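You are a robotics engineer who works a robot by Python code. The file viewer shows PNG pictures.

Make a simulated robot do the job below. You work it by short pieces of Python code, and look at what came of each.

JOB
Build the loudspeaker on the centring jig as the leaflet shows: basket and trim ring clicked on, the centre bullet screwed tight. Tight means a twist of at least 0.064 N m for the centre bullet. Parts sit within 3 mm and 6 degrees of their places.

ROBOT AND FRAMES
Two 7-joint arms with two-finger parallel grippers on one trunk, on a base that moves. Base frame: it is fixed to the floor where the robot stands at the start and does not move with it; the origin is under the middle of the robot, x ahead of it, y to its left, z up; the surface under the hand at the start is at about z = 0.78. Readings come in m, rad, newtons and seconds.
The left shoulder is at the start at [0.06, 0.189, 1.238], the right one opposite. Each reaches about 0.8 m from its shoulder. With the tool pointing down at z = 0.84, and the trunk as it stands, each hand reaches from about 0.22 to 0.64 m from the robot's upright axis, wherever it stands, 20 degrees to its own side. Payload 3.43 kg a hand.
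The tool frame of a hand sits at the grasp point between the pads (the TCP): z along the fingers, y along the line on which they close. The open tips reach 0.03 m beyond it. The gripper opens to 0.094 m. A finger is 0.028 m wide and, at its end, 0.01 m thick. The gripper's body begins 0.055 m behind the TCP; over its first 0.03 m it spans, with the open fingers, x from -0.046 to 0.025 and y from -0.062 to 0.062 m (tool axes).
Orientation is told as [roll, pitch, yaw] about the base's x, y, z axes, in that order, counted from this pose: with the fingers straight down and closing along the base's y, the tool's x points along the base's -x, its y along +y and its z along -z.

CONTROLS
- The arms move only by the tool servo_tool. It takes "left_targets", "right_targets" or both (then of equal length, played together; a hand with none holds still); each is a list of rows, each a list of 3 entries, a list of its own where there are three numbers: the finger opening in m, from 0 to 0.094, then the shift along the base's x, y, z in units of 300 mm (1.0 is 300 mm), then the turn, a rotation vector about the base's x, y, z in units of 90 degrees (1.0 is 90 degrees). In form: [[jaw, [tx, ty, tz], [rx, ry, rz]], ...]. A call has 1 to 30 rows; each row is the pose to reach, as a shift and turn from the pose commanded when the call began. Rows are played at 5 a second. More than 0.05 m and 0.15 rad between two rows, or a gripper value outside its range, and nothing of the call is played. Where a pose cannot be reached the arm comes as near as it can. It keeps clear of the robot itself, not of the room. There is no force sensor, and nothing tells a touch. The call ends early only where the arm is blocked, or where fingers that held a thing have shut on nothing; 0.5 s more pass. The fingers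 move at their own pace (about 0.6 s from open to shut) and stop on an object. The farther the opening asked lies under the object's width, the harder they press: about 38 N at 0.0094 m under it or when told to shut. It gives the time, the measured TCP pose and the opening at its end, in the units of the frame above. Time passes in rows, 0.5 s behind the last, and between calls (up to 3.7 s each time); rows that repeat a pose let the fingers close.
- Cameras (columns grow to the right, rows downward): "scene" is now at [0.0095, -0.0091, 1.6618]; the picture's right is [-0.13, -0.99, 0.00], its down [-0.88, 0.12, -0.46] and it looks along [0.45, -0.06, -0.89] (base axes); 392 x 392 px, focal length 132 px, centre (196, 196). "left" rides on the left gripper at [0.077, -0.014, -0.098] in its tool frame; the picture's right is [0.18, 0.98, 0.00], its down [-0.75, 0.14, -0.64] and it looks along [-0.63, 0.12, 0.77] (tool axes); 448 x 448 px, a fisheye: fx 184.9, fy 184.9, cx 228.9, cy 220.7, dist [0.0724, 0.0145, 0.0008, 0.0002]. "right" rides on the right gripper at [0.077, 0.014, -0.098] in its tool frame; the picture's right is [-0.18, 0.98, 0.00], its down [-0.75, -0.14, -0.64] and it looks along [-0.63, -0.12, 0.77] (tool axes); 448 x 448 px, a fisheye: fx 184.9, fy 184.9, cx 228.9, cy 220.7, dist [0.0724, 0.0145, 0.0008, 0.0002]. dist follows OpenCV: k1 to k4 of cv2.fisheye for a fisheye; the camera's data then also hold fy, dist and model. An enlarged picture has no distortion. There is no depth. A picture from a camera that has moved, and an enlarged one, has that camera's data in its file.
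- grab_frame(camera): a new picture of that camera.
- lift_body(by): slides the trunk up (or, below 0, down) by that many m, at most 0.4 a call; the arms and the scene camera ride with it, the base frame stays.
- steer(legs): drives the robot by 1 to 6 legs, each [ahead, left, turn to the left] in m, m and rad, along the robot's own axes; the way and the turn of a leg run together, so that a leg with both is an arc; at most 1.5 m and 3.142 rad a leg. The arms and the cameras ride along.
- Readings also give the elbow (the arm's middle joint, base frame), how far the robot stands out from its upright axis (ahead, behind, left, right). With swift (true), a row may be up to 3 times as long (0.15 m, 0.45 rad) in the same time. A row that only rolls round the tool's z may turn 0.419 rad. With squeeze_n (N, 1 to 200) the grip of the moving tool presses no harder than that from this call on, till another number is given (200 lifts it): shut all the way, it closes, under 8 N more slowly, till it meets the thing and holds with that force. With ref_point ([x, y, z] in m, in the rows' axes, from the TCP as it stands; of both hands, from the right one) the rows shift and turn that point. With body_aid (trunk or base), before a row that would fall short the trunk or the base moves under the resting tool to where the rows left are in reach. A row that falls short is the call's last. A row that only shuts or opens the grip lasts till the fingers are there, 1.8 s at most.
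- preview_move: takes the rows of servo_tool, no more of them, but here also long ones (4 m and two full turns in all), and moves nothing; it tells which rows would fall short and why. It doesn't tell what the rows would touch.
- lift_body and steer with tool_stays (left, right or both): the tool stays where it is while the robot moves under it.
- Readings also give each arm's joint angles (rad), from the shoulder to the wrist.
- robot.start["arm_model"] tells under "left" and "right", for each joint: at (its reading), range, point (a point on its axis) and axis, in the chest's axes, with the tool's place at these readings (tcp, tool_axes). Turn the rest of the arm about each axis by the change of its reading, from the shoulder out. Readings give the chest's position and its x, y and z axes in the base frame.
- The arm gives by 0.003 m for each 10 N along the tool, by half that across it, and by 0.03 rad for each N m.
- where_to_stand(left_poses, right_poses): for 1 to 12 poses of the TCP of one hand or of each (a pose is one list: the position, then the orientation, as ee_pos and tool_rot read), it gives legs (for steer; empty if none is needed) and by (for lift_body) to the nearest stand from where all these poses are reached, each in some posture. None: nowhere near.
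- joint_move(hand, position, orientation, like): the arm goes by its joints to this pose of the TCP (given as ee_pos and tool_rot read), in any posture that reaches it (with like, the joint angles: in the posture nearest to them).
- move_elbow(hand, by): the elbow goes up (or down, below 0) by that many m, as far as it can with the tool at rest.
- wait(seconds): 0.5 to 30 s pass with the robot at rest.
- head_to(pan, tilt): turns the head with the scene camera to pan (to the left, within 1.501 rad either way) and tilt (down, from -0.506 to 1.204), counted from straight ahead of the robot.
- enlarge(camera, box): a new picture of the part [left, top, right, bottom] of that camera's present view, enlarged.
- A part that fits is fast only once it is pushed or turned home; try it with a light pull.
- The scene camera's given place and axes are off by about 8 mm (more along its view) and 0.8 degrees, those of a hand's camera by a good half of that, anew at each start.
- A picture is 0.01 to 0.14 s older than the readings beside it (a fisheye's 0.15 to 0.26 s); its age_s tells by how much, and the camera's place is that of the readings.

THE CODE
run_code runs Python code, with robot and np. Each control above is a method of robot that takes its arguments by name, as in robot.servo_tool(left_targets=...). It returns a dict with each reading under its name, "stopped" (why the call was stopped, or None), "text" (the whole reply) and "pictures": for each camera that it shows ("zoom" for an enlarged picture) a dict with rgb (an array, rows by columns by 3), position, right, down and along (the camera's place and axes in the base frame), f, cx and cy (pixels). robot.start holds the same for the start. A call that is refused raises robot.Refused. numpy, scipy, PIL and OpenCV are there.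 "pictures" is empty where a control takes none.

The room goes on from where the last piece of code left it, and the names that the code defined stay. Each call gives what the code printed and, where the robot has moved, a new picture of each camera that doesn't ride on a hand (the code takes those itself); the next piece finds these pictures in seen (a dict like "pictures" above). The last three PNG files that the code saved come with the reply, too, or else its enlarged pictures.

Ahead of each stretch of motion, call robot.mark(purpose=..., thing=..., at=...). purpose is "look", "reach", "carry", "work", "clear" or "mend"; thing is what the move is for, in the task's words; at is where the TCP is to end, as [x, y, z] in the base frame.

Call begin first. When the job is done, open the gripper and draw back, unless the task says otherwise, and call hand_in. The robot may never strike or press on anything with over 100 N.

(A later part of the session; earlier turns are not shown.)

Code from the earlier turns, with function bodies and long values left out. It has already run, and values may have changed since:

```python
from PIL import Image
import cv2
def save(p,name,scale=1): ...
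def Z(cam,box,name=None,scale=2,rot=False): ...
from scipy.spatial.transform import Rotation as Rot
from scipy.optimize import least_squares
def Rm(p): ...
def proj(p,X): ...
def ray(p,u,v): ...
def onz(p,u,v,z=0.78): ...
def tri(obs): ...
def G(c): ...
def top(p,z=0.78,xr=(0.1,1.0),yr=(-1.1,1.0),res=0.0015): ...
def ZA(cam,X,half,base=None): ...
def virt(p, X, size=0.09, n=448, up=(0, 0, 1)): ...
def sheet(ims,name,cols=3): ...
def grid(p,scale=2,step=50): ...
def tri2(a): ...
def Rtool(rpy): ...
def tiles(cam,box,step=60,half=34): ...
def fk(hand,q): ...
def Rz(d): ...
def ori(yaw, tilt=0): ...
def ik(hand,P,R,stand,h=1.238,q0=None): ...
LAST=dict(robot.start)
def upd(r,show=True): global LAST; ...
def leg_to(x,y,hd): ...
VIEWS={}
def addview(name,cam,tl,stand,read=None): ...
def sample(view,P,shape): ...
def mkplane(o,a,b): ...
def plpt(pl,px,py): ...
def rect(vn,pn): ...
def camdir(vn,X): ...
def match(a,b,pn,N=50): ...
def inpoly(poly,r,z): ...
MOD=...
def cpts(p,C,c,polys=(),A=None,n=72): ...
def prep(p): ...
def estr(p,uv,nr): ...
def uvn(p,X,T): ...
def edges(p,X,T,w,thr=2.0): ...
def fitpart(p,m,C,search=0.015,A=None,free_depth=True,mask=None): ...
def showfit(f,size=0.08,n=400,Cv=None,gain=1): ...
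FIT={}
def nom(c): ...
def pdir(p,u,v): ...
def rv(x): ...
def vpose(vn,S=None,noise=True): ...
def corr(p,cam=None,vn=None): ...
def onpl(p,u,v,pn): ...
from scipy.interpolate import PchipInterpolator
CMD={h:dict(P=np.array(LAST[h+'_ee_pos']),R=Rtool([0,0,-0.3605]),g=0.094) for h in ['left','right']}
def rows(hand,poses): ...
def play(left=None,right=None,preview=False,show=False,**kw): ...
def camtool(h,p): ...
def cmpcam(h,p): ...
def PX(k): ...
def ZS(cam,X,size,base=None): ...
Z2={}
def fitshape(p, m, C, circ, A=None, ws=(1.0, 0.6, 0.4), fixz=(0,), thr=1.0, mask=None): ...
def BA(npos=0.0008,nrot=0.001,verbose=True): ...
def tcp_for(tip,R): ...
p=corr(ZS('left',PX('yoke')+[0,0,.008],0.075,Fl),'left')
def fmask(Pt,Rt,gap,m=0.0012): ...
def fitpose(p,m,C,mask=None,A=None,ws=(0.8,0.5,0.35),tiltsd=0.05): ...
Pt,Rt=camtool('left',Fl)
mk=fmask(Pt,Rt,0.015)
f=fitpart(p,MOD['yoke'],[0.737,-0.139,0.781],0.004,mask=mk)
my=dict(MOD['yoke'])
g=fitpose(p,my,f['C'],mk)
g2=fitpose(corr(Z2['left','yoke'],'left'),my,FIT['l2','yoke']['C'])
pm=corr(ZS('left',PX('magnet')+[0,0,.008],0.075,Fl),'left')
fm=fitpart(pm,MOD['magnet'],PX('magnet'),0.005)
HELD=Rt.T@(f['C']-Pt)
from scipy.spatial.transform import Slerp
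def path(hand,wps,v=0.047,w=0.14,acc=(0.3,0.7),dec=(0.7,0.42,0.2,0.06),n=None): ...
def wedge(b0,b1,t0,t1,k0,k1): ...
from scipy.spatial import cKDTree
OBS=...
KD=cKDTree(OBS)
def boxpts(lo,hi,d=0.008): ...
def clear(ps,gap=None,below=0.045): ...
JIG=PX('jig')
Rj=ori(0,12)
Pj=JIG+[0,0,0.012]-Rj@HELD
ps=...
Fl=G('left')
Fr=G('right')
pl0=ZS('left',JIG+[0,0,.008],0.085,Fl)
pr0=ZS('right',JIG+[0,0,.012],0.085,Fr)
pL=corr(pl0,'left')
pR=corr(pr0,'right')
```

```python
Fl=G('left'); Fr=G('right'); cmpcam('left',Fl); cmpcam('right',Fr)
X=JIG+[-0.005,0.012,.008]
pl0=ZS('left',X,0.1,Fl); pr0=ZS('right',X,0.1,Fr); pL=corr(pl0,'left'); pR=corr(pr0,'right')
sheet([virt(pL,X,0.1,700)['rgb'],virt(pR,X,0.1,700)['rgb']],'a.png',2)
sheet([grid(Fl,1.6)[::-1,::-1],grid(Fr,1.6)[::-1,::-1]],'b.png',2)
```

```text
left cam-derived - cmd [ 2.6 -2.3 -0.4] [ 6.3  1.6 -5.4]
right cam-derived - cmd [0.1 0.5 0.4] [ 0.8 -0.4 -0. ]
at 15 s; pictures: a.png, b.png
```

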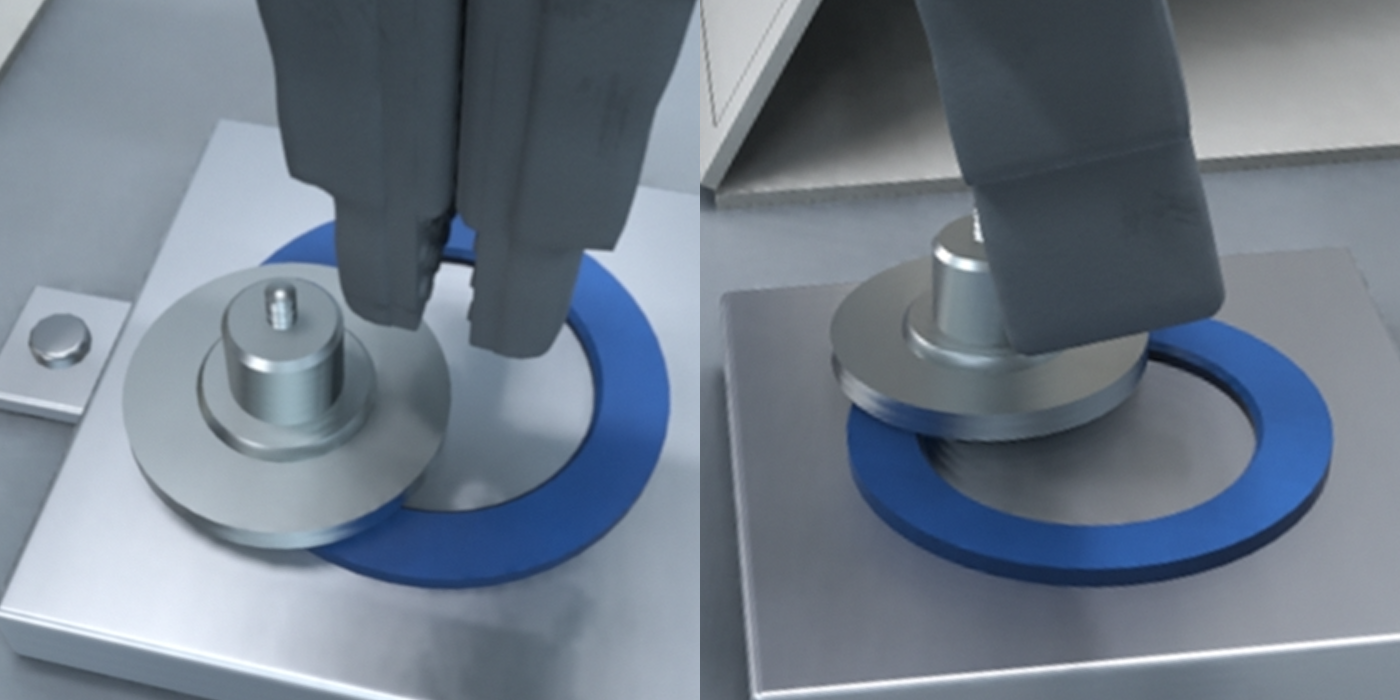

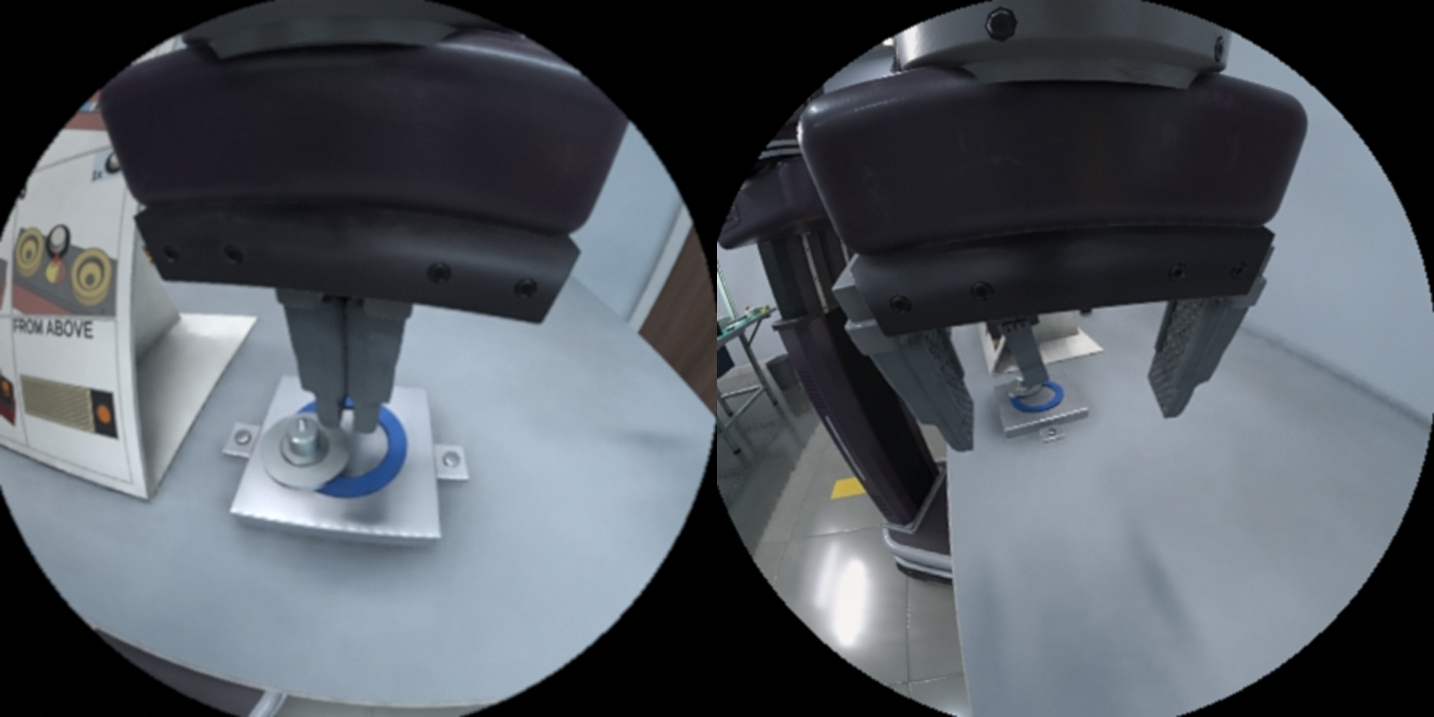

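```python
def tipy(p,u,v,Pt,Rt):
    o=Rt.T@(p['position']-Pt); d=Rt.T@ray(p,u,v); return o+d*(0.03-o[2])/d[2]
print('earlier grip',tipy(p,420/2,372/2,Pt,Rt),tipy(p,610/2,405/2,Pt,Rt))
Pt,Rt=camtool('left',Fl); q=virt(pL,X,0.1,700); print('now',tipy(q,418,329,Pt,Rt),tipy(q,473,347,Pt,Rt))
c0=(onz(q,287,263,0.802)+onz(q,287,533,0.802))/2; c0[2]=0.798
mk=fmask(Pt,Rt,0.005)
fy=fitpart(pL,MOD['yoke'],c0,0.002,mask=mk); gy=fitpose(pL,MOD['yoke2'],fy['C'],mk); print(fy['C'],gy['C'],gy['A'][:,2])
def cylmask(C,r,z0,z1):
    def f(p,X):
        d=p['position']-X; d=d/np.linalg.norm(d,axis=1,keepdims=True); S=X[:,None]+d[:,None]*np.arange(0,0.15,0.0005)[None,:,None]-C
        return ~((np.hypot(S[...,0],S[...,1])<r)&(S[...,2]>z0)&(S[...,2]<z1)).any(1)
    return f
def AND(*ms): return lambda p,X:np.all([m(p,X) for m in ms],axis=0)
mj=AND(mk,cylmask(fy['C'],.0245,-.001,.006))
fj=fitpart(pL,MOD['jig'],JIG,0.005,mask=mj); fjr=fitpart(pR,MOD['jig'],JIG,0.005,mask=mj); fyr=fitpart(pR,MOD['yoke'],fy['C'],0.005,mask=mk)
print('jig L',fj['C'],'R',fjr['C'],'yoke R',fyr['C'],'rel',fy['C']-fj['C'],fyr['C']-fjr['C'])
sheet([showfit(x,0.08,400) for x in (gy,fj,fyr,fjr)],'a.png',4)
```

```text
earlier grip [ 0.0137 -0.0089  0.03  ] [0.0137 0.0087 0.03  ]
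now [0.0132 0.0034 0.03  ] [ 0.0138 -0.004   0.03  ]
[ 0.3908 -0.6752  0.7968] [ 0.3907 -0.6753  0.7968] [ 0.0016 -0.0015  1.    ]
jig L [ 0.4039 -0.6941  0.7929] R [ 0.4032 -0.6927  0.7939] yoke R [ 0.3899 -0.6733  0.7972] rel [-0.0131  0.0188  0.0038] [-0.0132  0.0194  0.0033]
at 15 s; pictures: a.png
```

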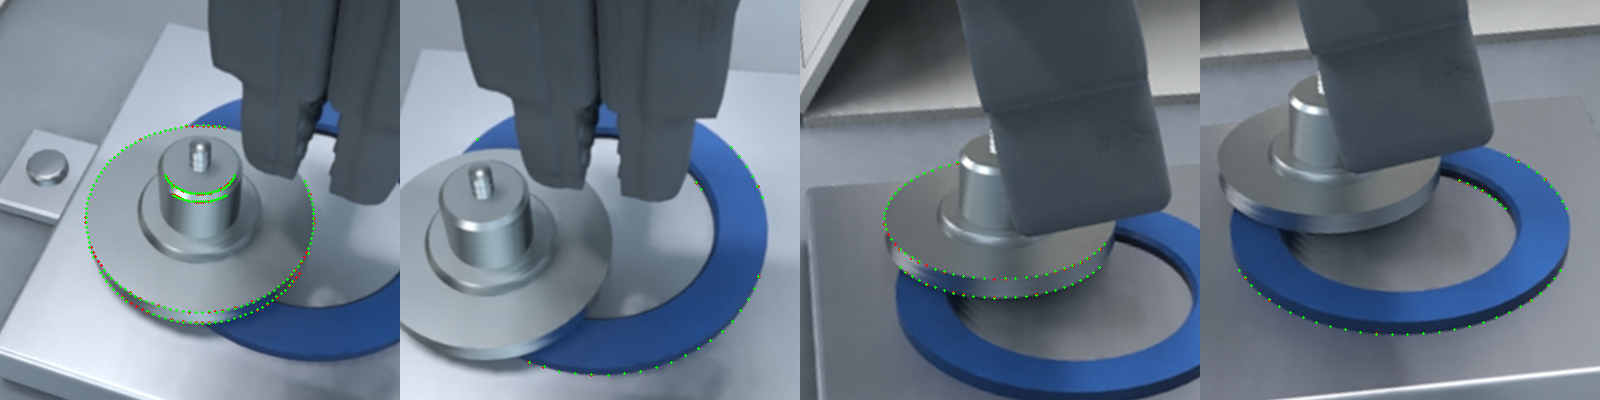

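```python
CMD['left']=dict(P=np.array([0.4001,-0.6965,0.8486]),R=Rtool([0.004,-0.207,-0.006]),g=0.0)
Y=np.array([0.3905,-0.6742,0.797])
Rg=ori(0,0)
robot.mark(purpose='mend',thing='pole plate (yoke)',at=(Y+[0,0,0.0378]).tolist())
ps=path('left',[([0.399,-0.694,0.864],ori(0,8),0.0),([0.393,-0.680,0.868],ori(0,3),0.034),(Y+[0,0,0.063],Rg,0.034),(Y+[0,0,0.042],Rg,0.034)],v=0.012,w=0.06,acc=(0.7,),dec=(0.6,0.25,0.06))
r=play(ps,squeeze_n=200)
def look(X,size=0.085,right=True):
    global Fl,Fr,pL,pR,Pt,Rt,pl0,pr0
    Fl=G('left'); cmpcam('left',Fl); pl0=ZS('left',X,size,Fl); pL=corr(pl0,'left'); Pt,Rt=camtool('left',Fl)
    ims=[virt(pL,X,size,700)['rgb']]
    if right:
        Fr=G('right'); pr0=ZS('right',X,size,Fr); pR=corr(pr0,'right'); ims.append(virt(pR,X,size,700)['rgb'])
    sheet(ims,'a.png',2 if right else 1)
look(Y+[0.003,-0.005,.008],0.09)
mk=fmask(Pt,Rt,LAST['left_finger_gap'])
fy=fitpart(pL,MOD['yoke'],Y,0.003,mask=mk); print(fy['C'],'rel tool',fy['C']-Pt)
sheet([showfit(fy)],'b.png',1)
```

```text
left t 17.0 cmd [ 0.3905 -0.6742  0.839 ] meas-cmd mm [-0.5 -1.4  1.1] rot mrad [0. 3. 0.] gap 0.0342 q [-0.885, 1.194, 0.326, 1.162, 0.002, 0.457, 1.243] chest [0.1218, -0.3956, 1.2401]  
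left cam-derived - cmd [ 0.5 -0.4  0.9] [-1.1  1.6 -0.8]
[ 0.3907 -0.6761  0.7978] rel tool [-0.0003 -0.0015 -0.042 ]
at 17 s; pictures: scene, a.png, b.png
```

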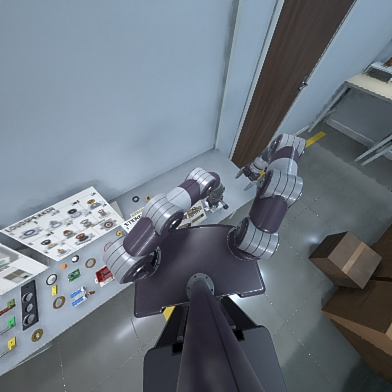

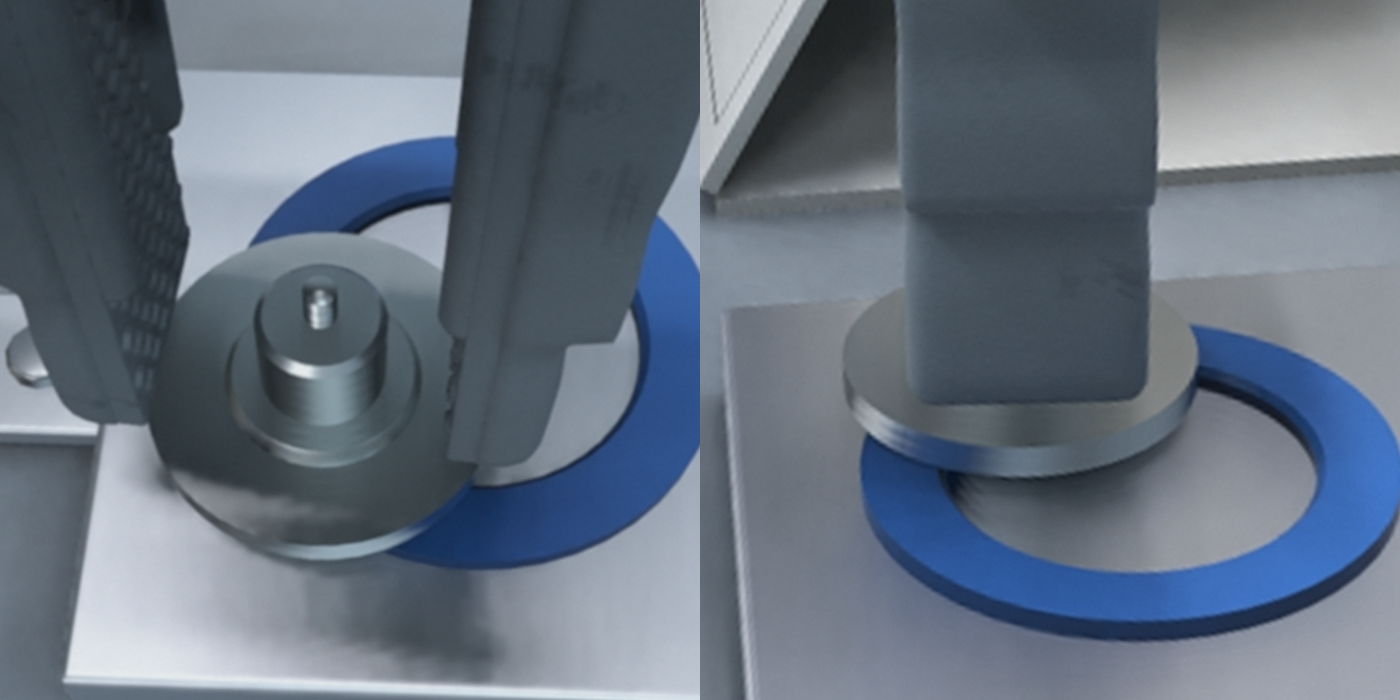

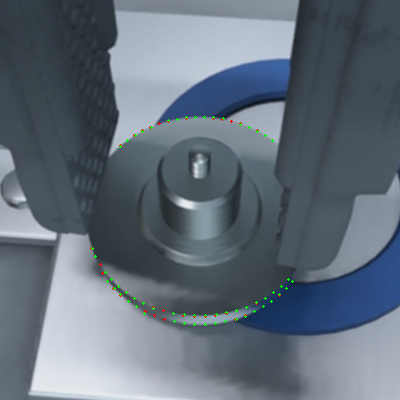

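```python
def rel(d,g=None,R=None,fr=(0.5,0.9,1.0),base=None):
    c=base or (CMD['left']['P'],CMD['left']['R'],CMD['left']['g']); g=c[2] if g is None else g
    dr=np.zeros(3) if R is None else Rot.from_matrix(R@c[1].T).as_rotvec()
    return [(c[0]+np.array(d)*a,rv(dr*a)@c[1],c[2]+(g-c[2])*a) for a in fr]
ps=rel([-0.0003,-0.0015,-0.004],g=0.026,fr=(0.7,1.0)); ps+=[(ps[-1][0],ps[-1][1],0.0)]
b=ps[-1]
ps+=[(b[0]+np.array(d),b[1],0.0) for d in ([0,0,0.003],[0.004,-0.006,0.005],[0.010,-0.0145,0.005],[0.0127,-0.0185,0.004],[0.0131,-0.019,0.003])]
robot.mark(purpose='mend',thing='pole plate (yoke)',at=(b[0]+[0.0131,-0.019,-0.003]).tolist())
r=play(ps)
look(JIG+[0,0,.008],0.085)
mk=fmask(Pt,Rt,LAST['left_finger_gap'])
def both(m,C,mask,search=0.003):
    a=fitpart(pL,m,C,search,mask=mask); b=fitpart(pR,m,C,search,mask=mask); return a,b
def lateral(fa,fb):
    # xy of a relative to b from the two cameras' bearings only
    A=[];B=[]
    for x,y in zip(fa,fb):
        d=y['C']-x['p']['position']; e=np.array([-d[1],d[0]]); e/=np.linalg.norm(e); A.append(e); B.append(e@(x['C']-y['C'])[:2])
    xy=np.linalg.solve(np.array(A),np.array(B)); zs=[]
    for x,y in zip(fa,fb):
        o=x['p']['position']; d=x['C']-o; t=np.linalg.norm(y['C'][:2]+xy-o[:2])/np.linalg.norm(d[:2]); zs.append(o[2]+d[2]*t-y['C'][2])
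    print('rel L',((fa[0]['C']-fb[0]['C'])*1000).round(2),'rel R',((fa[1]['C']-fb[1]['C'])*1000).round(2),'bearings xy',(xy*1000).round(2),'z',(np.array(zs)*1000).round(2),'res',[round(float(np.median(abs(f['res']))),2) for f in fa+fb],'n',[len(f['res']) for f in fa+fb])
    return np.r_[xy,zs[1]]
MOD['jig2']=dict(MOD['jig']); MOD['jig2']['circ']=[(34.1,3,[(-180,-85),(85,180)]),(34.1,0,[(-65,65)])]
fy=both(MOD['yoke'],Pt+[0,0,-.038],mk); fj=both(MOD['jig2'],JIG,AND(mk,cylmask(fy[0]['C'],.024,-.0005,.005)))
dv=lateral(fy,fj); print(fy[0]['C']-Pt,fj[0]['C'],fj[1]['C'])
print(fitpose(pL,MOD['yoke2'],fy[0]['C'],mk)['A'][:,2],fitpose(pR,MOD['yoke'],fy[1]['C'],mk)['A'][:,2])
sheet([showfit(x,0.08,400) for x in fy+fj],'b.png',4)
```

```text
left t 19.5 cmd [ 0.4033 -0.6947  0.838 ] meas-cmd mm [-0.7  1.  -0.6] rot mrad [ 1. -3.  0.] gap 0.0149 q [-0.871, 1.272, 0.271, 1.058, -0.007, 0.539, 1.239] chest [0.1218, -0.3957, 1.2401]  
left cam-derived - cmd [ 0.7  2.  -1.7] [ 1.1 -2.7 -0.8]
rel L [0.58 1.16 8.19] rel R [0.74 1.18 7.7 ] bearings xy [0.74 1.19] z [7.9  7.69] res [0.19, 0.18, 0.16, 0.08] n [48, 66, 38, 49]
[-0.0001 -0.     -0.0368] [ 0.4033 -0.6939  0.7913] [ 0.4031 -0.6931  0.794 ]
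[-0.0056  0.0031  1.    ] [0.0017 0.0017 1.    ]
at 20 s; pictures: scene, a.png, b.png
```

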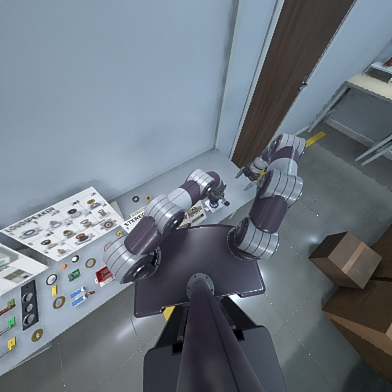

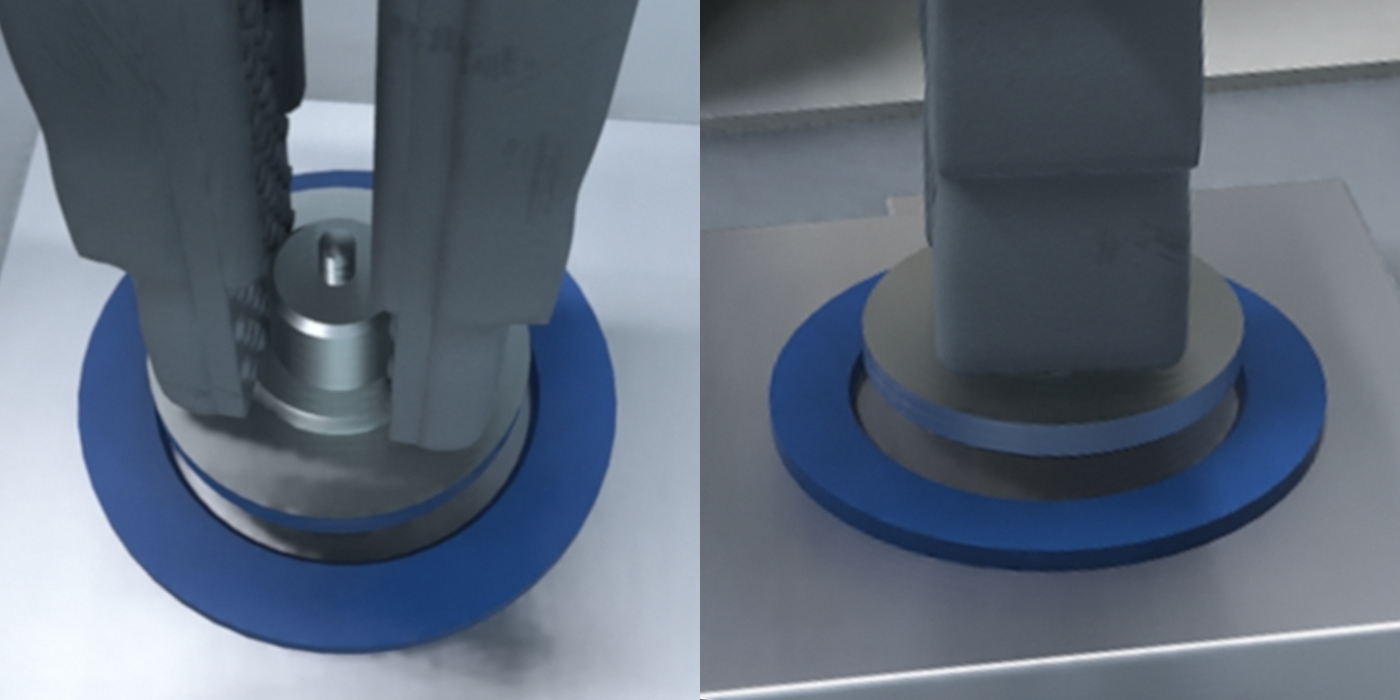

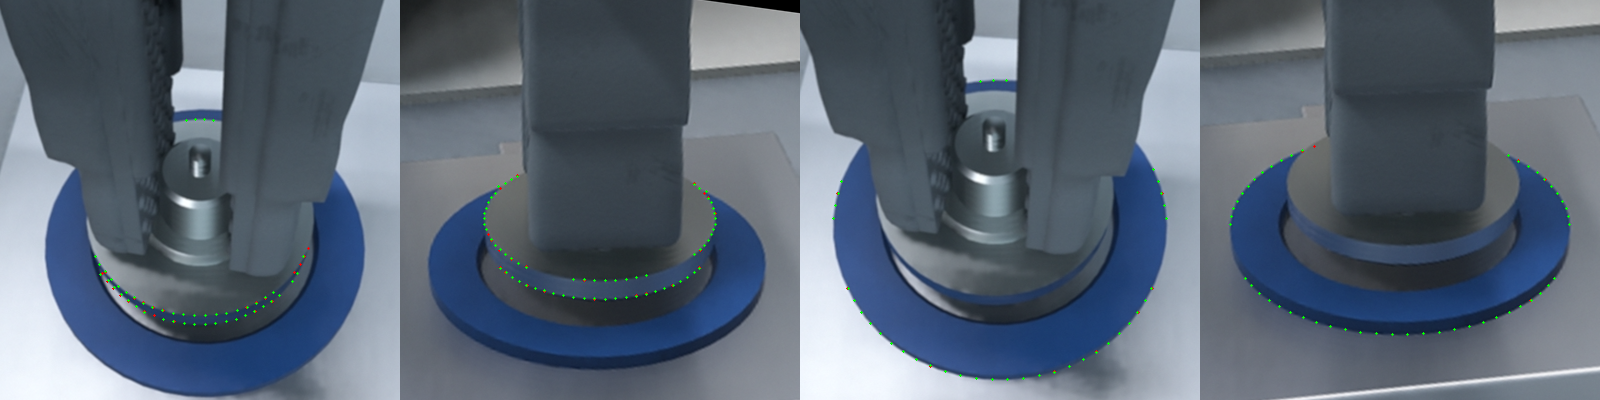

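```python
def down(dxy,dz,fr=(0.3,0.65,0.92,1.0),R=None):
    c=CMD['left']; return [(c['P']+np.r_[dxy,-dz*a],c['R'] if R is None else R,c['g']) for a in fr]
ps=down([-0.0007,-0.0011],0.0074)
robot.mark(purpose='carry',thing='pole plate (yoke)',at=ps[-1][0].tolist())
r=play(ps)
look(JIG+[0,0,.008],0.085)
mk=fmask(Pt,Rt,LAST['left_finger_gap'])
MOD['yoke1']=dict(MOD['yoke']); MOD['yoke1']['circ']=[(23.2,4.2)]
fy=both(MOD['yoke1'],Pt+[0,0,-.037],mk,0.002); fj=both(MOD['jig2'],JIG,AND(mk,cylmask(fy[0]['C'],.024,-.0005,.005)))
dv=lateral(fy,fj); print(fy[0]['C']-Pt,fj[0]['C'],fj[1]['C'])
sheet([showfit(x,0.08,400) for x in fy+fj],'b.png',4)
```

```text
left t 20.4 cmd [ 0.4026 -0.6958  0.8306] meas-cmd mm [-0.8  1.   0.6] rot mrad [ 1. -3.  0.] gap 0.0149 q [-0.876, 1.295, 0.264, 1.037, -0.009, 0.545, 1.243] chest [0.122, -0.3955, 1.2401]  
left cam-derived - cmd [-0.4  1.3  1.1] [ 1.8 -3.3 -2.6]
rel L [-0.63  0.38  2.46] rel R [-0.31  0.76  1.07] bearings xy [-0.33  0.44] z [1.93 1.28] res [0.09, 0.19, 0.11, 0.08] n [28, 45, 35, 51]
[-0.0002 -0.     -0.0366] [ 0.4026 -0.6949  0.7926] [ 0.4033 -0.693   0.7941]
at 20 s; pictures: scene, a.png, b.png
```

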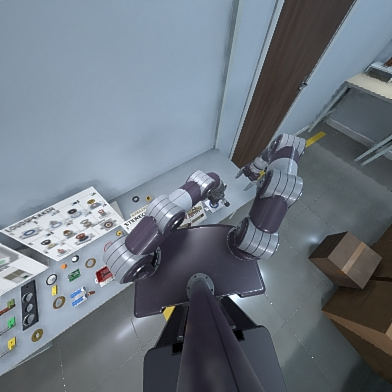

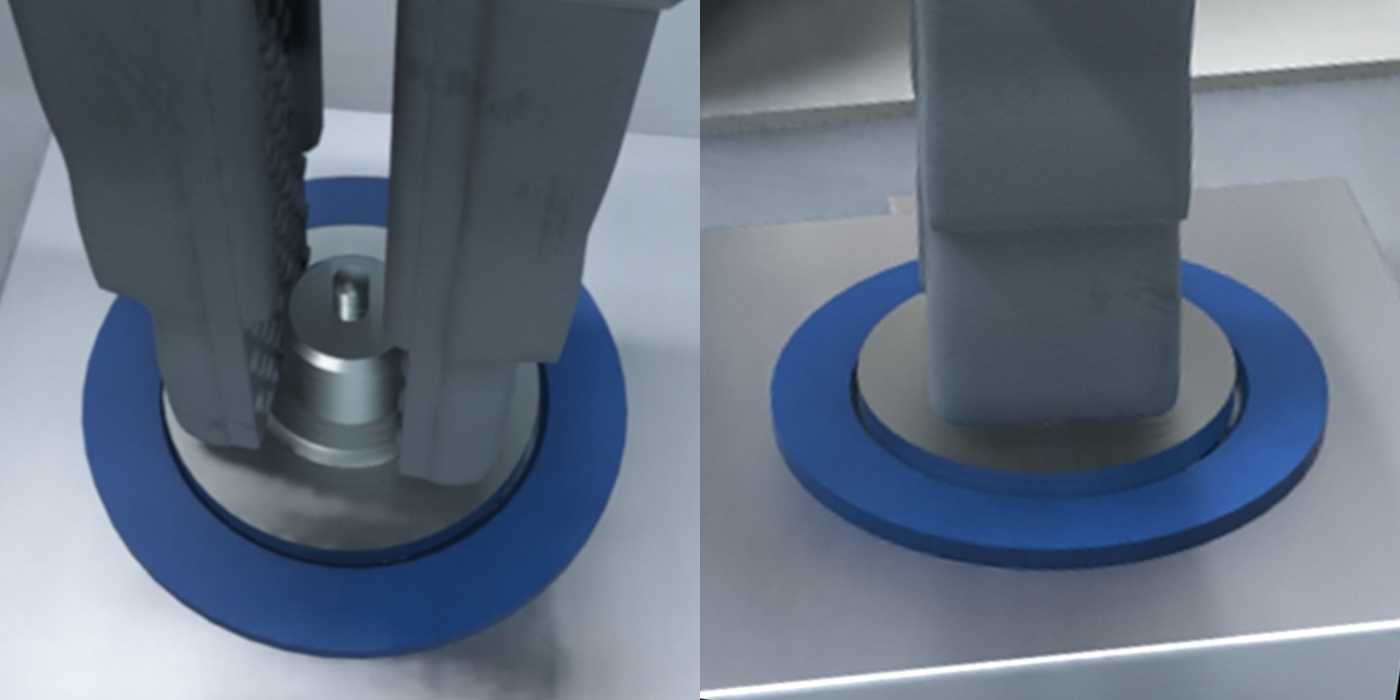

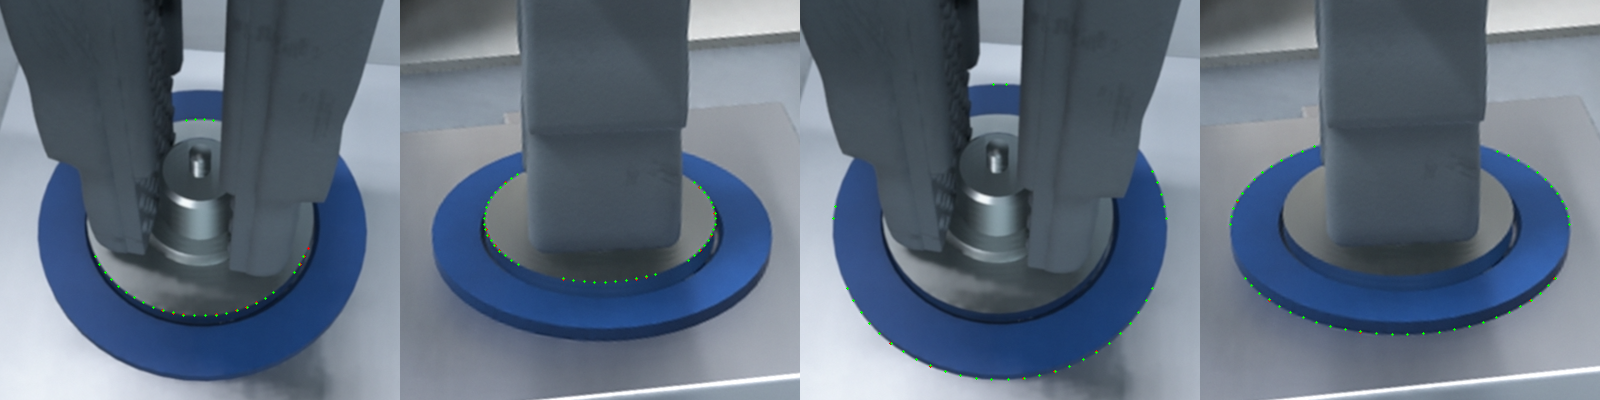

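```python
c=CMD['left']; P1=c['P']+[0.0002,-0.0002,-0.0007]
r=play([(P1,c['R'],0.0),(P1,c['R'],0.03)])
Rv=ori(0,0); M=PX('magnet')
ps=path('left',[([0.403,-0.693,0.95],Rv,0.035),([0.425,-0.625,1.095],Rv,0.045),([0.53,-0.47,1.13],Rv,0.06),([0.655,-0.315,1.06],Rv,0.066),([0.72,-0.225,0.92],Rv,0.066),(M+[0,-0.0012,0.05],Rv,0.066)],dec=(0.7,0.42,0.2,0.06,0.01))
clear(ps,below=0)
r=play(ps,preview=True)
if 'every row' in r['text']:
    robot.mark(purpose='reach',thing='magnet ring',at=(M+[0,0,0.031]).tolist())
    r=play(ps)
    look(M+[0,0,.008],0.09,right=False); mk=fmask(Pt,Rt,LAST['left_finger_gap'])
    fm=fitpart(pL,MOD['magnet'],M,0.005,mask=mk); print(fm['C'],'rel',fm['C']-Pt,np.median(abs(fm['res'])))
    def lookR(X=None,size=0.085):
        global pR,pr0
        X=JIG+[0,0,.015] if X is None else X
        pr0=ZS('right',X,size); pR=corr(pr0,'right'); return virt(pR,X,size,700)['rgb']
    im=lookR(); a=fitpart(pR,MOD['yoke1'],JIG,0.002); b=fitpart(pR,MOD['jig2'],JIG,0.003,mask=cylmask(JIG,.009,0,.028)); print('yoke in jig',a['C']-b['C'],b['C'])
    sheet([showfit(fm,0.09,700),im],'a.png',2)
```

```text
left t 21.3 cmd [ 0.4028 -0.696   0.8299] meas-cmd mm [0.4 0.1 0.4] rot mrad [ 3. -3. -2.] gap 0.0297 q [-0.876, 1.306, 0.26, 1.026, -0.009, 0.55, 1.243] chest [0.1218, -0.3956, 1.2401]  
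26 rows; clearance mm [ 44  45  47  48  51  56  53  44  38  41  47  58  75  96 121 119 116 118
  97  78  69  67  66  66  66  66]
every row is in reach
left t 26.8 cmd [ 0.7225 -0.2185  0.831 ] meas-cmd mm [-0.9  1.8  2.1] rot mrad [ 2.  1. -2.] gap 0.0655 q [0.405, 1.262, 0.318, 1.023, -0.002, 0.539, -0.045] chest [0.1214, -0.3932, 1.2408]  
left cam-derived - cmd [0.1 2.  0.8] [ 1.7  1.3 -3.8]
[ 0.7209 -0.218   0.7799] rel [-0.0017 -0.0014 -0.0519] 0.13448608566208184
yoke in jig [-0.0004  0.0001  0.0006] [ 0.402  -0.6939  0.7935]
at 27 s; pictures: scene, a.png
```

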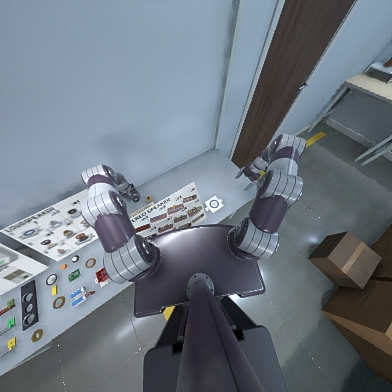

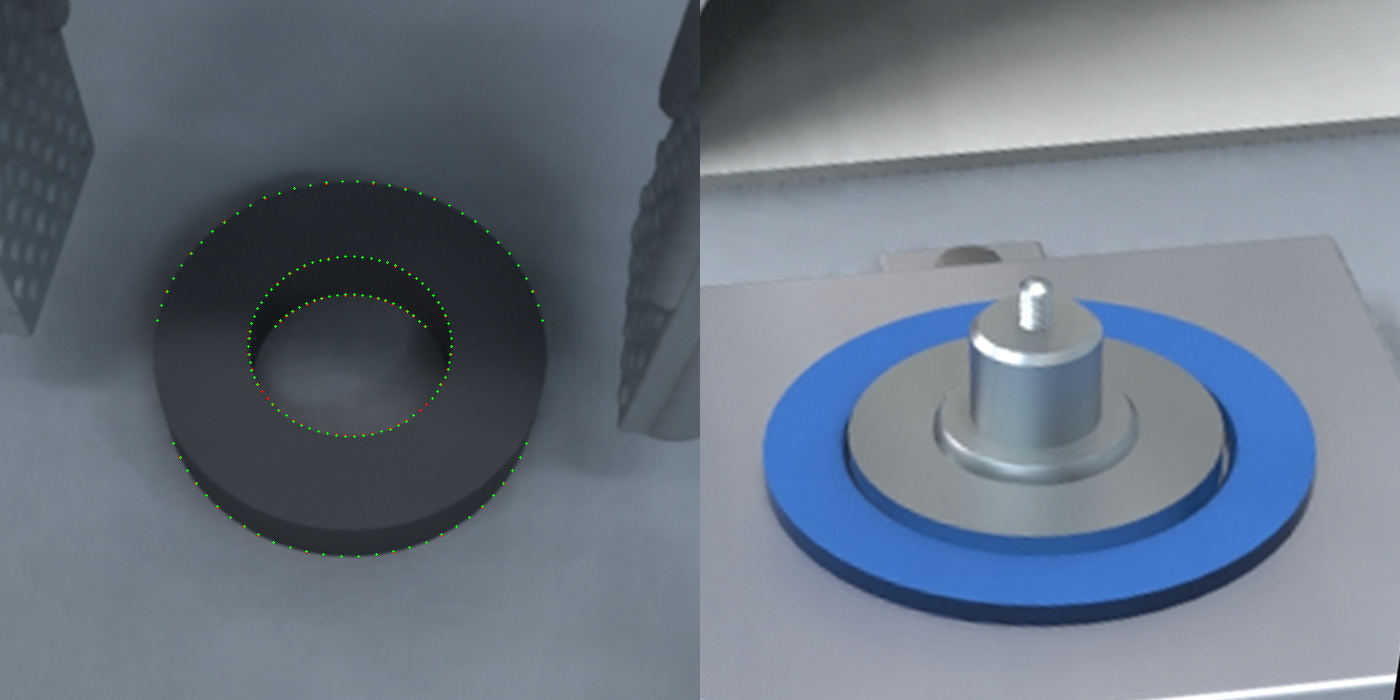

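```python
ga=fitpose(pR,MOD['yoke1'],a['C']); gb=fitpose(pR,MOD['jig2'],b['C'],cylmask(JIG,.009,0,.028)); print(ga['C']-gb['C'],ga['A'][:,2],gb['A'][:,2])
f=fitshape(pR,None,a['C'],[(23.2,4.2),(12.5,4.2,[(-70,70)]),(7,19.2,[(-60,60)]),(8,18.1,[(-60,60)])],mask=cylmask(a['C']+[0,0.002,0],.0085,0.004,.017))
q=virt(pR,a['C']+[0,0,.013],0.055,1000); im=q['rgb'].copy()
def drawprof(q,im,C,poly,col=(255,0,0)):
    e=q['right']
    for s in (1,-1):
        P=np.array([C+e*s*max(r,0)*.001+[0,0,z*.001] for r,z in poly]); cv2.polylines(im,[(proj(q,P)*16).astype(np.int32)],True,col,1,cv2.LINE_AA,4)
drawprof(q,im,a['C'],MOD['yoke']['polys'][0]); drawprof(q,im,b['C'],MOD['jig']['polys'][0],(255,255,0)); Image.fromarray(im).save('a.png')
YK=a['C']-b['C']
```

```text
[-0.0004  0.0005  0.0003] [ 0.0007 -0.0018  1.    ] [0.0001 0.0003 1.    ]
[ 0.4016 -0.6938  0.7941] [(np.float64(23.2), np.float64(4.2), 104), (np.float64(12.8), np.float64(4.32), 45), (np.float64(6.89), np.float64(19.27), 40), (np.float64(8.11), np.float64(18.28), 40)] 0.1
at 27 s; pictures: a.png
```

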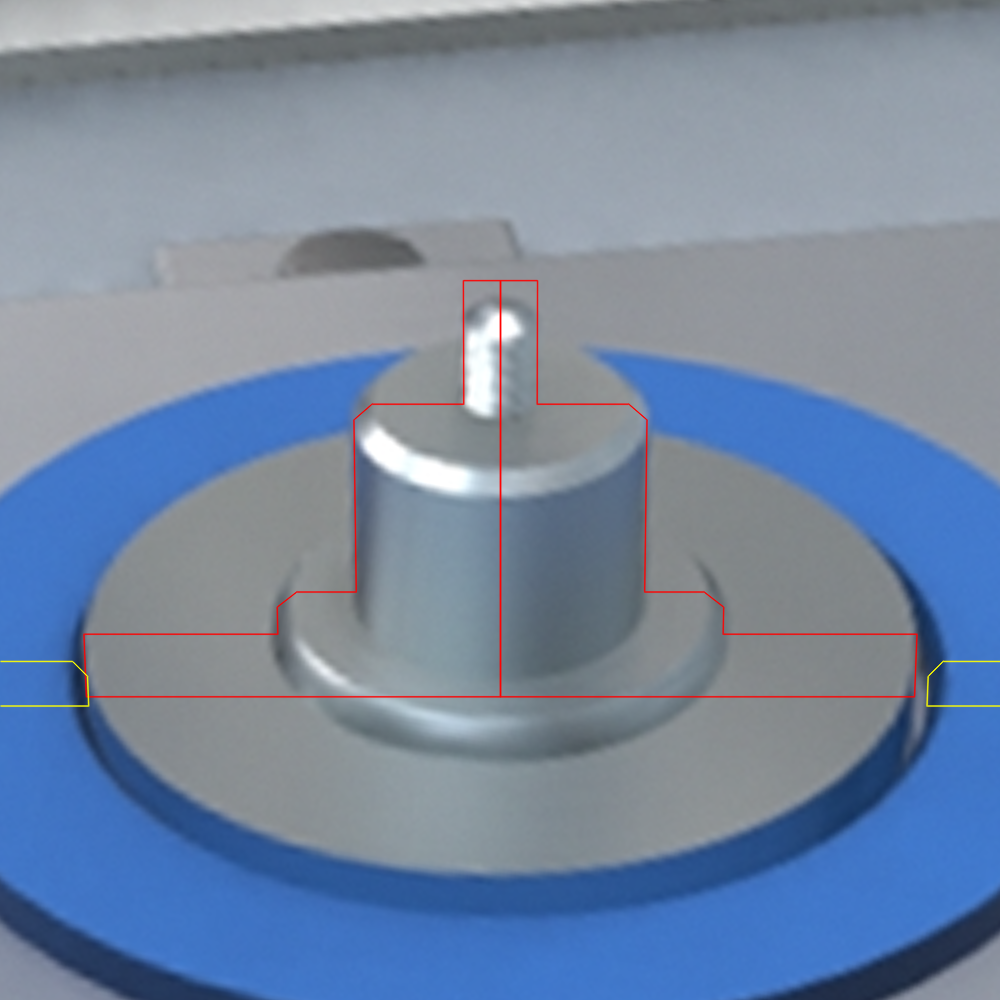

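```python
ps=rel([-0.0015,-0.0012,-0.0206],g=0.060,fr=(0.3,0.7,0.93,1.0)); ps+=[(ps[-1][0],ps[-1][1],0.036)]
r=play(ps)
look(M+[0,0,.008],0.09,right=False); mk=fmask(Pt,Rt,LAST['left_finger_gap'])
fm=fitpart(pL,MOD['magnet'],M,0.005,mask=mk); HELD=Rt.T@(fm['C']-Pt); print(fm['C'],'held',HELD,np.median(abs(fm['res'])),fitpose(pL,MOD['magnet'],fm['C'],mk)['A'][:,2])
sheet([showfit(fm,0.09,700)],'a.png',1)
```

```text
left t 28.3 cmd [ 0.721  -0.2197  0.8104] meas-cmd mm [0.1 0.6 0.2] rot mrad [-1. -4. -2.] gap 0.0486 q [0.403, 1.325, 0.312, 0.979, 0.005, 0.52, -0.049] chest [0.1213, -0.3932, 1.2408]  
left cam-derived - cmd [-0.8  3.   0.8] [-0.8 -2.9 -3.8]
[ 0.7206 -0.2169  0.7809] held [-0.0003 -0.0001  0.0303] 0.1521406182074578 [-0.0039 -0.0027  1.    ]
at 28 s; pictures: scene, a.png
```

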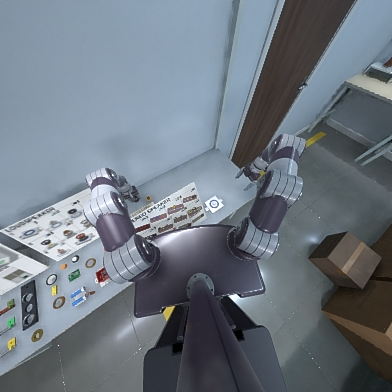

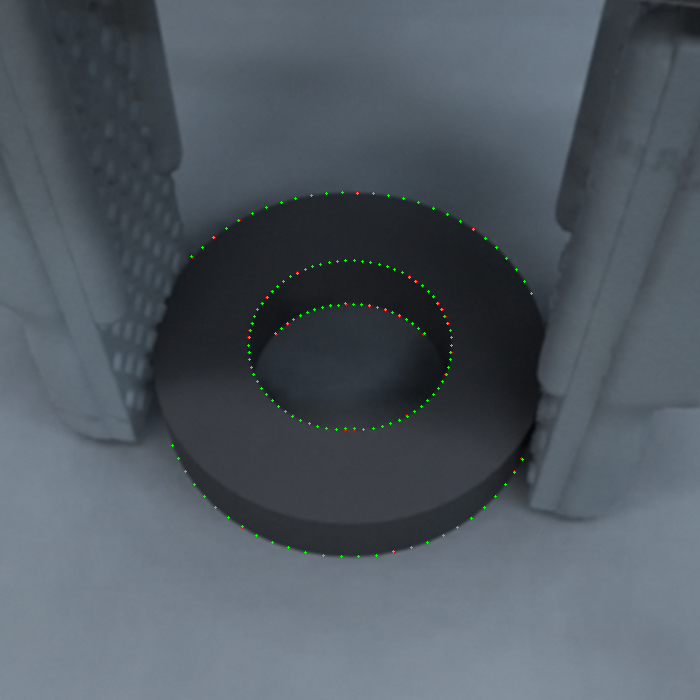

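```python
JC=np.array([0.4026,-0.696,0.7933])   # stack axis foot in command coordinates
def approach(Pend,R,g,hs=(0.022,0.012,0.005,0.0015,0.0002,0.0)): return [(Pend+[0,0,h],R,g) for h in hs]
g=0.036; Pj=JC+[0,0,0.011]-Rv@HELD
ps=path('left',[([0.72,-0.225,0.92],Rv,g),([0.655,-0.315,1.06],Rv,g),([0.53,-0.47,1.13],Rv,g),([0.425,-0.625,1.10],Rv,g),(Pj+[0,0.002,0.13],Rv,g),(Pj+[0,0,0.036],Rv,g)],v=0.044,acc=(0.15,0.45,0.8),dec=(0.8,0.5))+approach(Pj,Rv,g)
clear(ps,0.05,0.031)
robot.mark(purpose='carry',thing='magnet ring',at=(Pj-[0,0,.0065]).tolist())
r=play(ps)
look(JIG+[0,0,.014],0.085); mk=fmask(Pt,Rt,LAST['left_finger_gap'])
MOD['magnet1']=dict(MOD['magnet']); MOD['magnet1']['circ']=[(24.95,10,'far'),(12.9,10,[(-110,110)]),(24.95,0,[(-75,75)])]
fm=both(MOD['magnet1'],Pt+Rt@HELD,mk); fj=both(MOD['jig2'],JIG,AND(mk,cylmask(fm[0]['C'],.026,-.001,.011)),0.004)
dv=lateral(fm,fj); print('held',Rt.T@(fm[0]['C']-Pt),fj[0]['C'],fj[1]['C'])
print(fitpose(pL,MOD['magnet1'],fm[0]['C'],mk)['A'][:,2],fitpose(pR,MOD['magnet1'],fm[1]['C'],mk)['A'][:,2])
sheet([showfit(x,0.08,400) for x in fm+fj],'b.png',4)
```

```text
30 rows; clearance mm [ 68  67  68  71  79  96 119 117 117 114  90  70  55  48  44  37  34  39
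  52  58  54  48  47  46  45  45  44  44  44  44]
left t 34.3 cmd [ 0.4023 -0.6959  0.8346] meas-cmd mm [-0.7  0.4  0.7] rot mrad [ 1. -2. -1.] gap 0.0486 q [-0.876, 1.288, 0.271, 1.037, -0.002, 0.541, 1.237] chest [0.1213, -0.3949, 1.2441]  
left cam-derived - cmd [0.1 2.  0.6] [-0.9 -0.5 -2.7]
rel L [-1.34 -1.07 14.74] rel R [-0.17 -2.41 12.49] bearings xy [-0.04 -0.83] z [12.57 11.49] res [0.15, 0.11, 0.18, 0.09] n [79, 27, 22, 43]
held [-0.0003 -0.0002  0.0304] [ 0.404 -0.693  0.79 ] [ 0.4036 -0.695   0.7941]
[ 0.0068 -0.003   1.    ] [ 0.0006 -0.0038  1.    ]
at 34 s; pictures: scene, a.png, b.png
```

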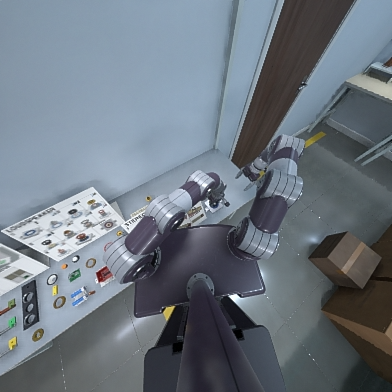

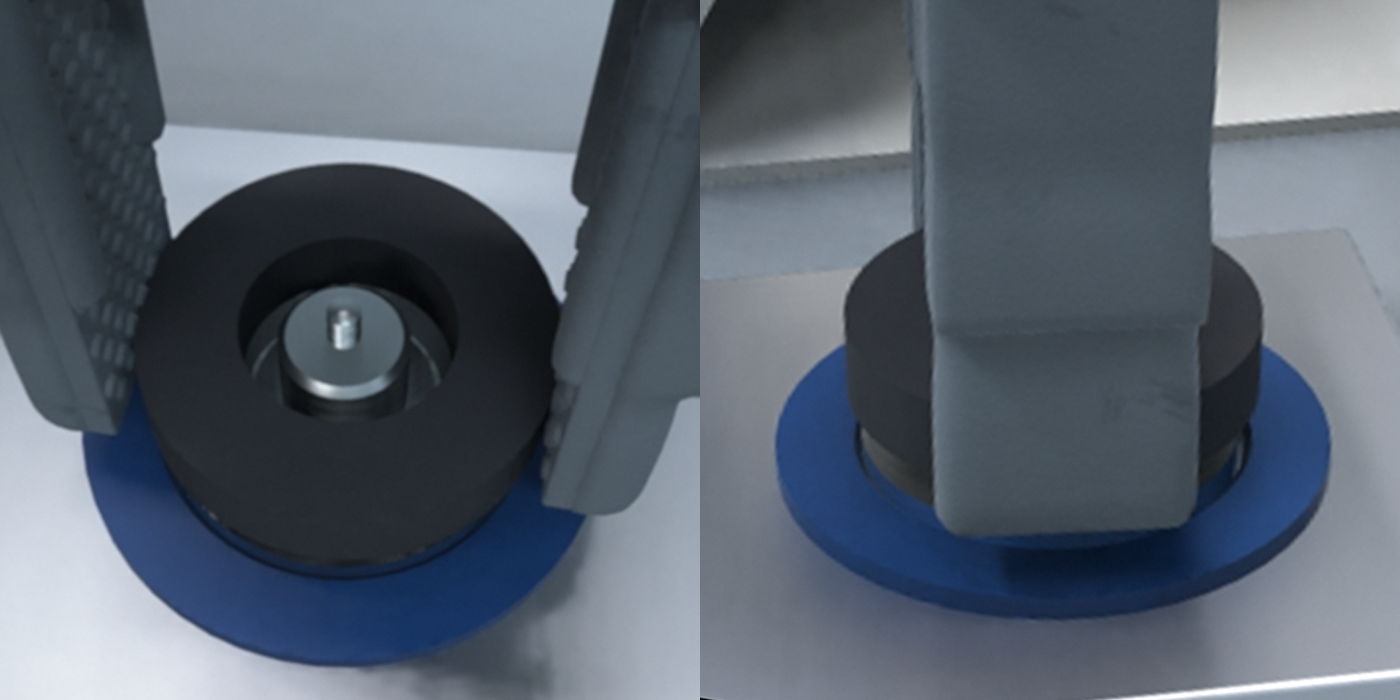

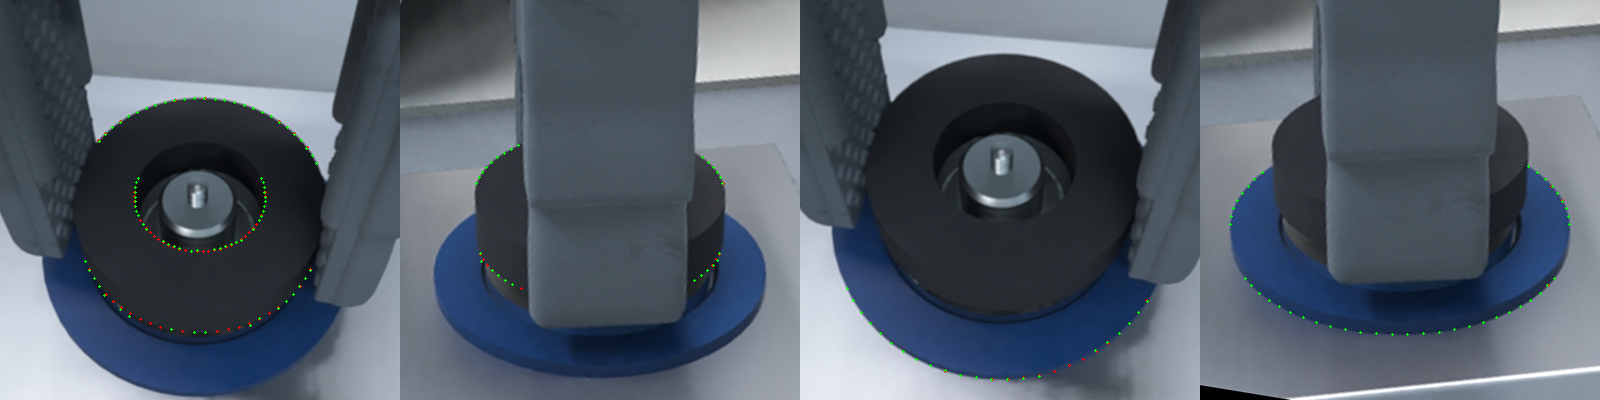

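```python
MOD['pole']=dict(polys=[],circ=[(6.9,19.25,[(-60,60)]),(8.05,18.25,[(-110,110)])])
fp_=fitpart(pL,MOD['pole'],fm[0]['C']-[0,0,.0115],0.0015,free_depth=False); print((fm[0]['C']-fp_['C'])*1000,np.median(abs(fp_['res'])))
q=virt(pL,fm[0]['C']+[0,0,.01],0.035,700); im=np.clip(q['rgb']*2.0,0,255).astype(np.uint8); cv2.line(im,(350,0),(350,700),(255,0,0),1)
sheet([showfit(fp_,0.035,700,fm[0]['C']+[0,0,.01],gain=2),im],'a.png',2)
```

```text
[ 0.036  -0.4487 11.4753] 0.21222338338207064
at 34 s; pictures: a.png
```

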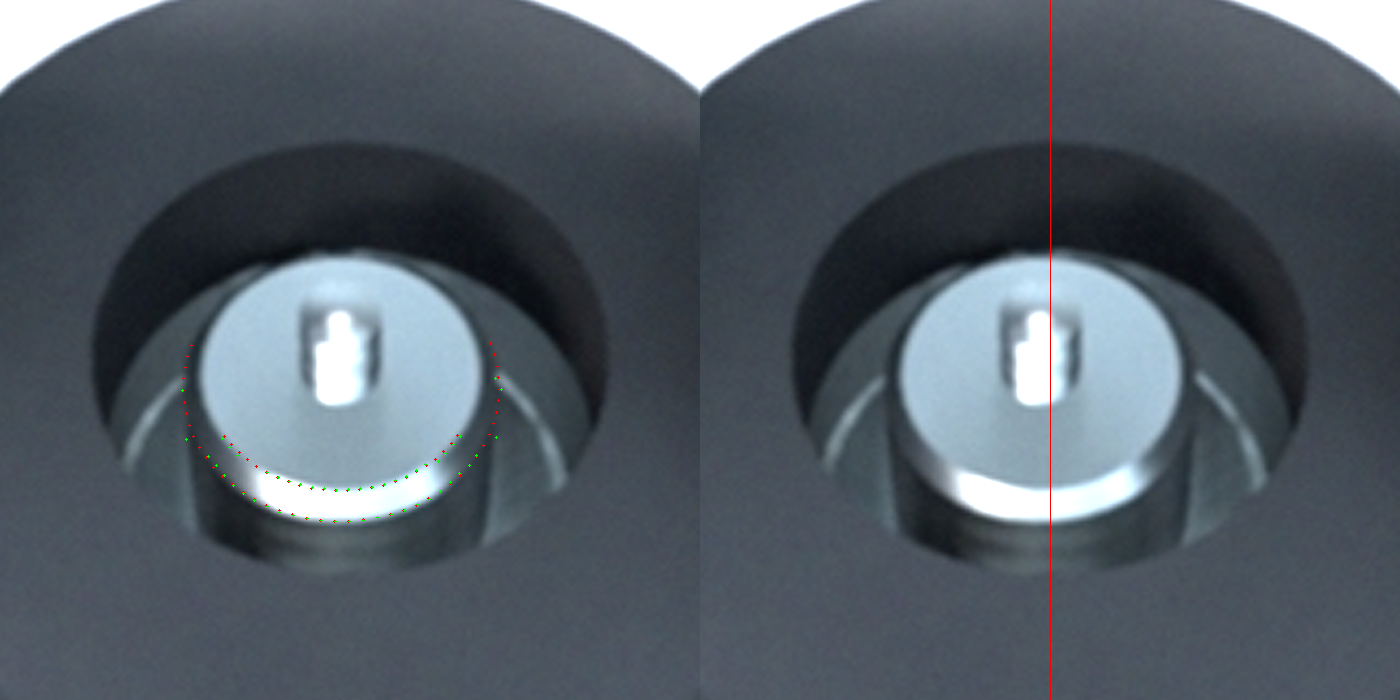

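```python
ps=down([-0.0002,0.0005],0.0071,fr=(0.35,0.75,0.97,1.0))
r=play(ps)
look(JIG+[0,0,.014],0.085); mk=fmask(Pt,Rt,LAST['left_finger_gap'])
fm=both(MOD['magnet1'],Pt+Rt@HELD,mk); fj=both(MOD['jig2'],JIG,AND(mk,cylmask(fm[0]['C'],.026,-.001,.011)),0.004)
dv=lateral(fm,fj); print('held',Rt.T@(fm[0]['C']-Pt))
fp_=fitpart(pL,MOD['pole'],fm[0]['C']-[0,0,dv[2]],0.0015,free_depth=False); print((fm[0]['C']-fp_['C'])*1000,np.median(abs(fp_['res'])))
```

```text
left t 35.3 cmd [ 0.4021 -0.6954  0.8275] meas-cmd mm [-1.   0.8  3.2] rot mrad [ 1. -2. -1.] gap 0.0486 q [-0.876, 1.307, 0.269, 1.021, -0.003, 0.539, 1.239] chest [0.1213, -0.3957, 1.2446]  
left cam-derived - cmd [-0.7  1.4  2.3] [-1.5 -2.6 -0.7]
rel L [-1.4   0.09  5.85] rel R [-0.95 -1.74  6.15] bearings xy [-0.8   0.19] z [4.85 4.87] res [0.13, 0.08, 0.14, 0.13] n [94, 26, 26, 42]
held [-0.0003 -0.0002  0.0304]
[-0.5579  0.0938  4.5588] 0.2861669076309665
at 35 s; pictures: scene, a.png
```

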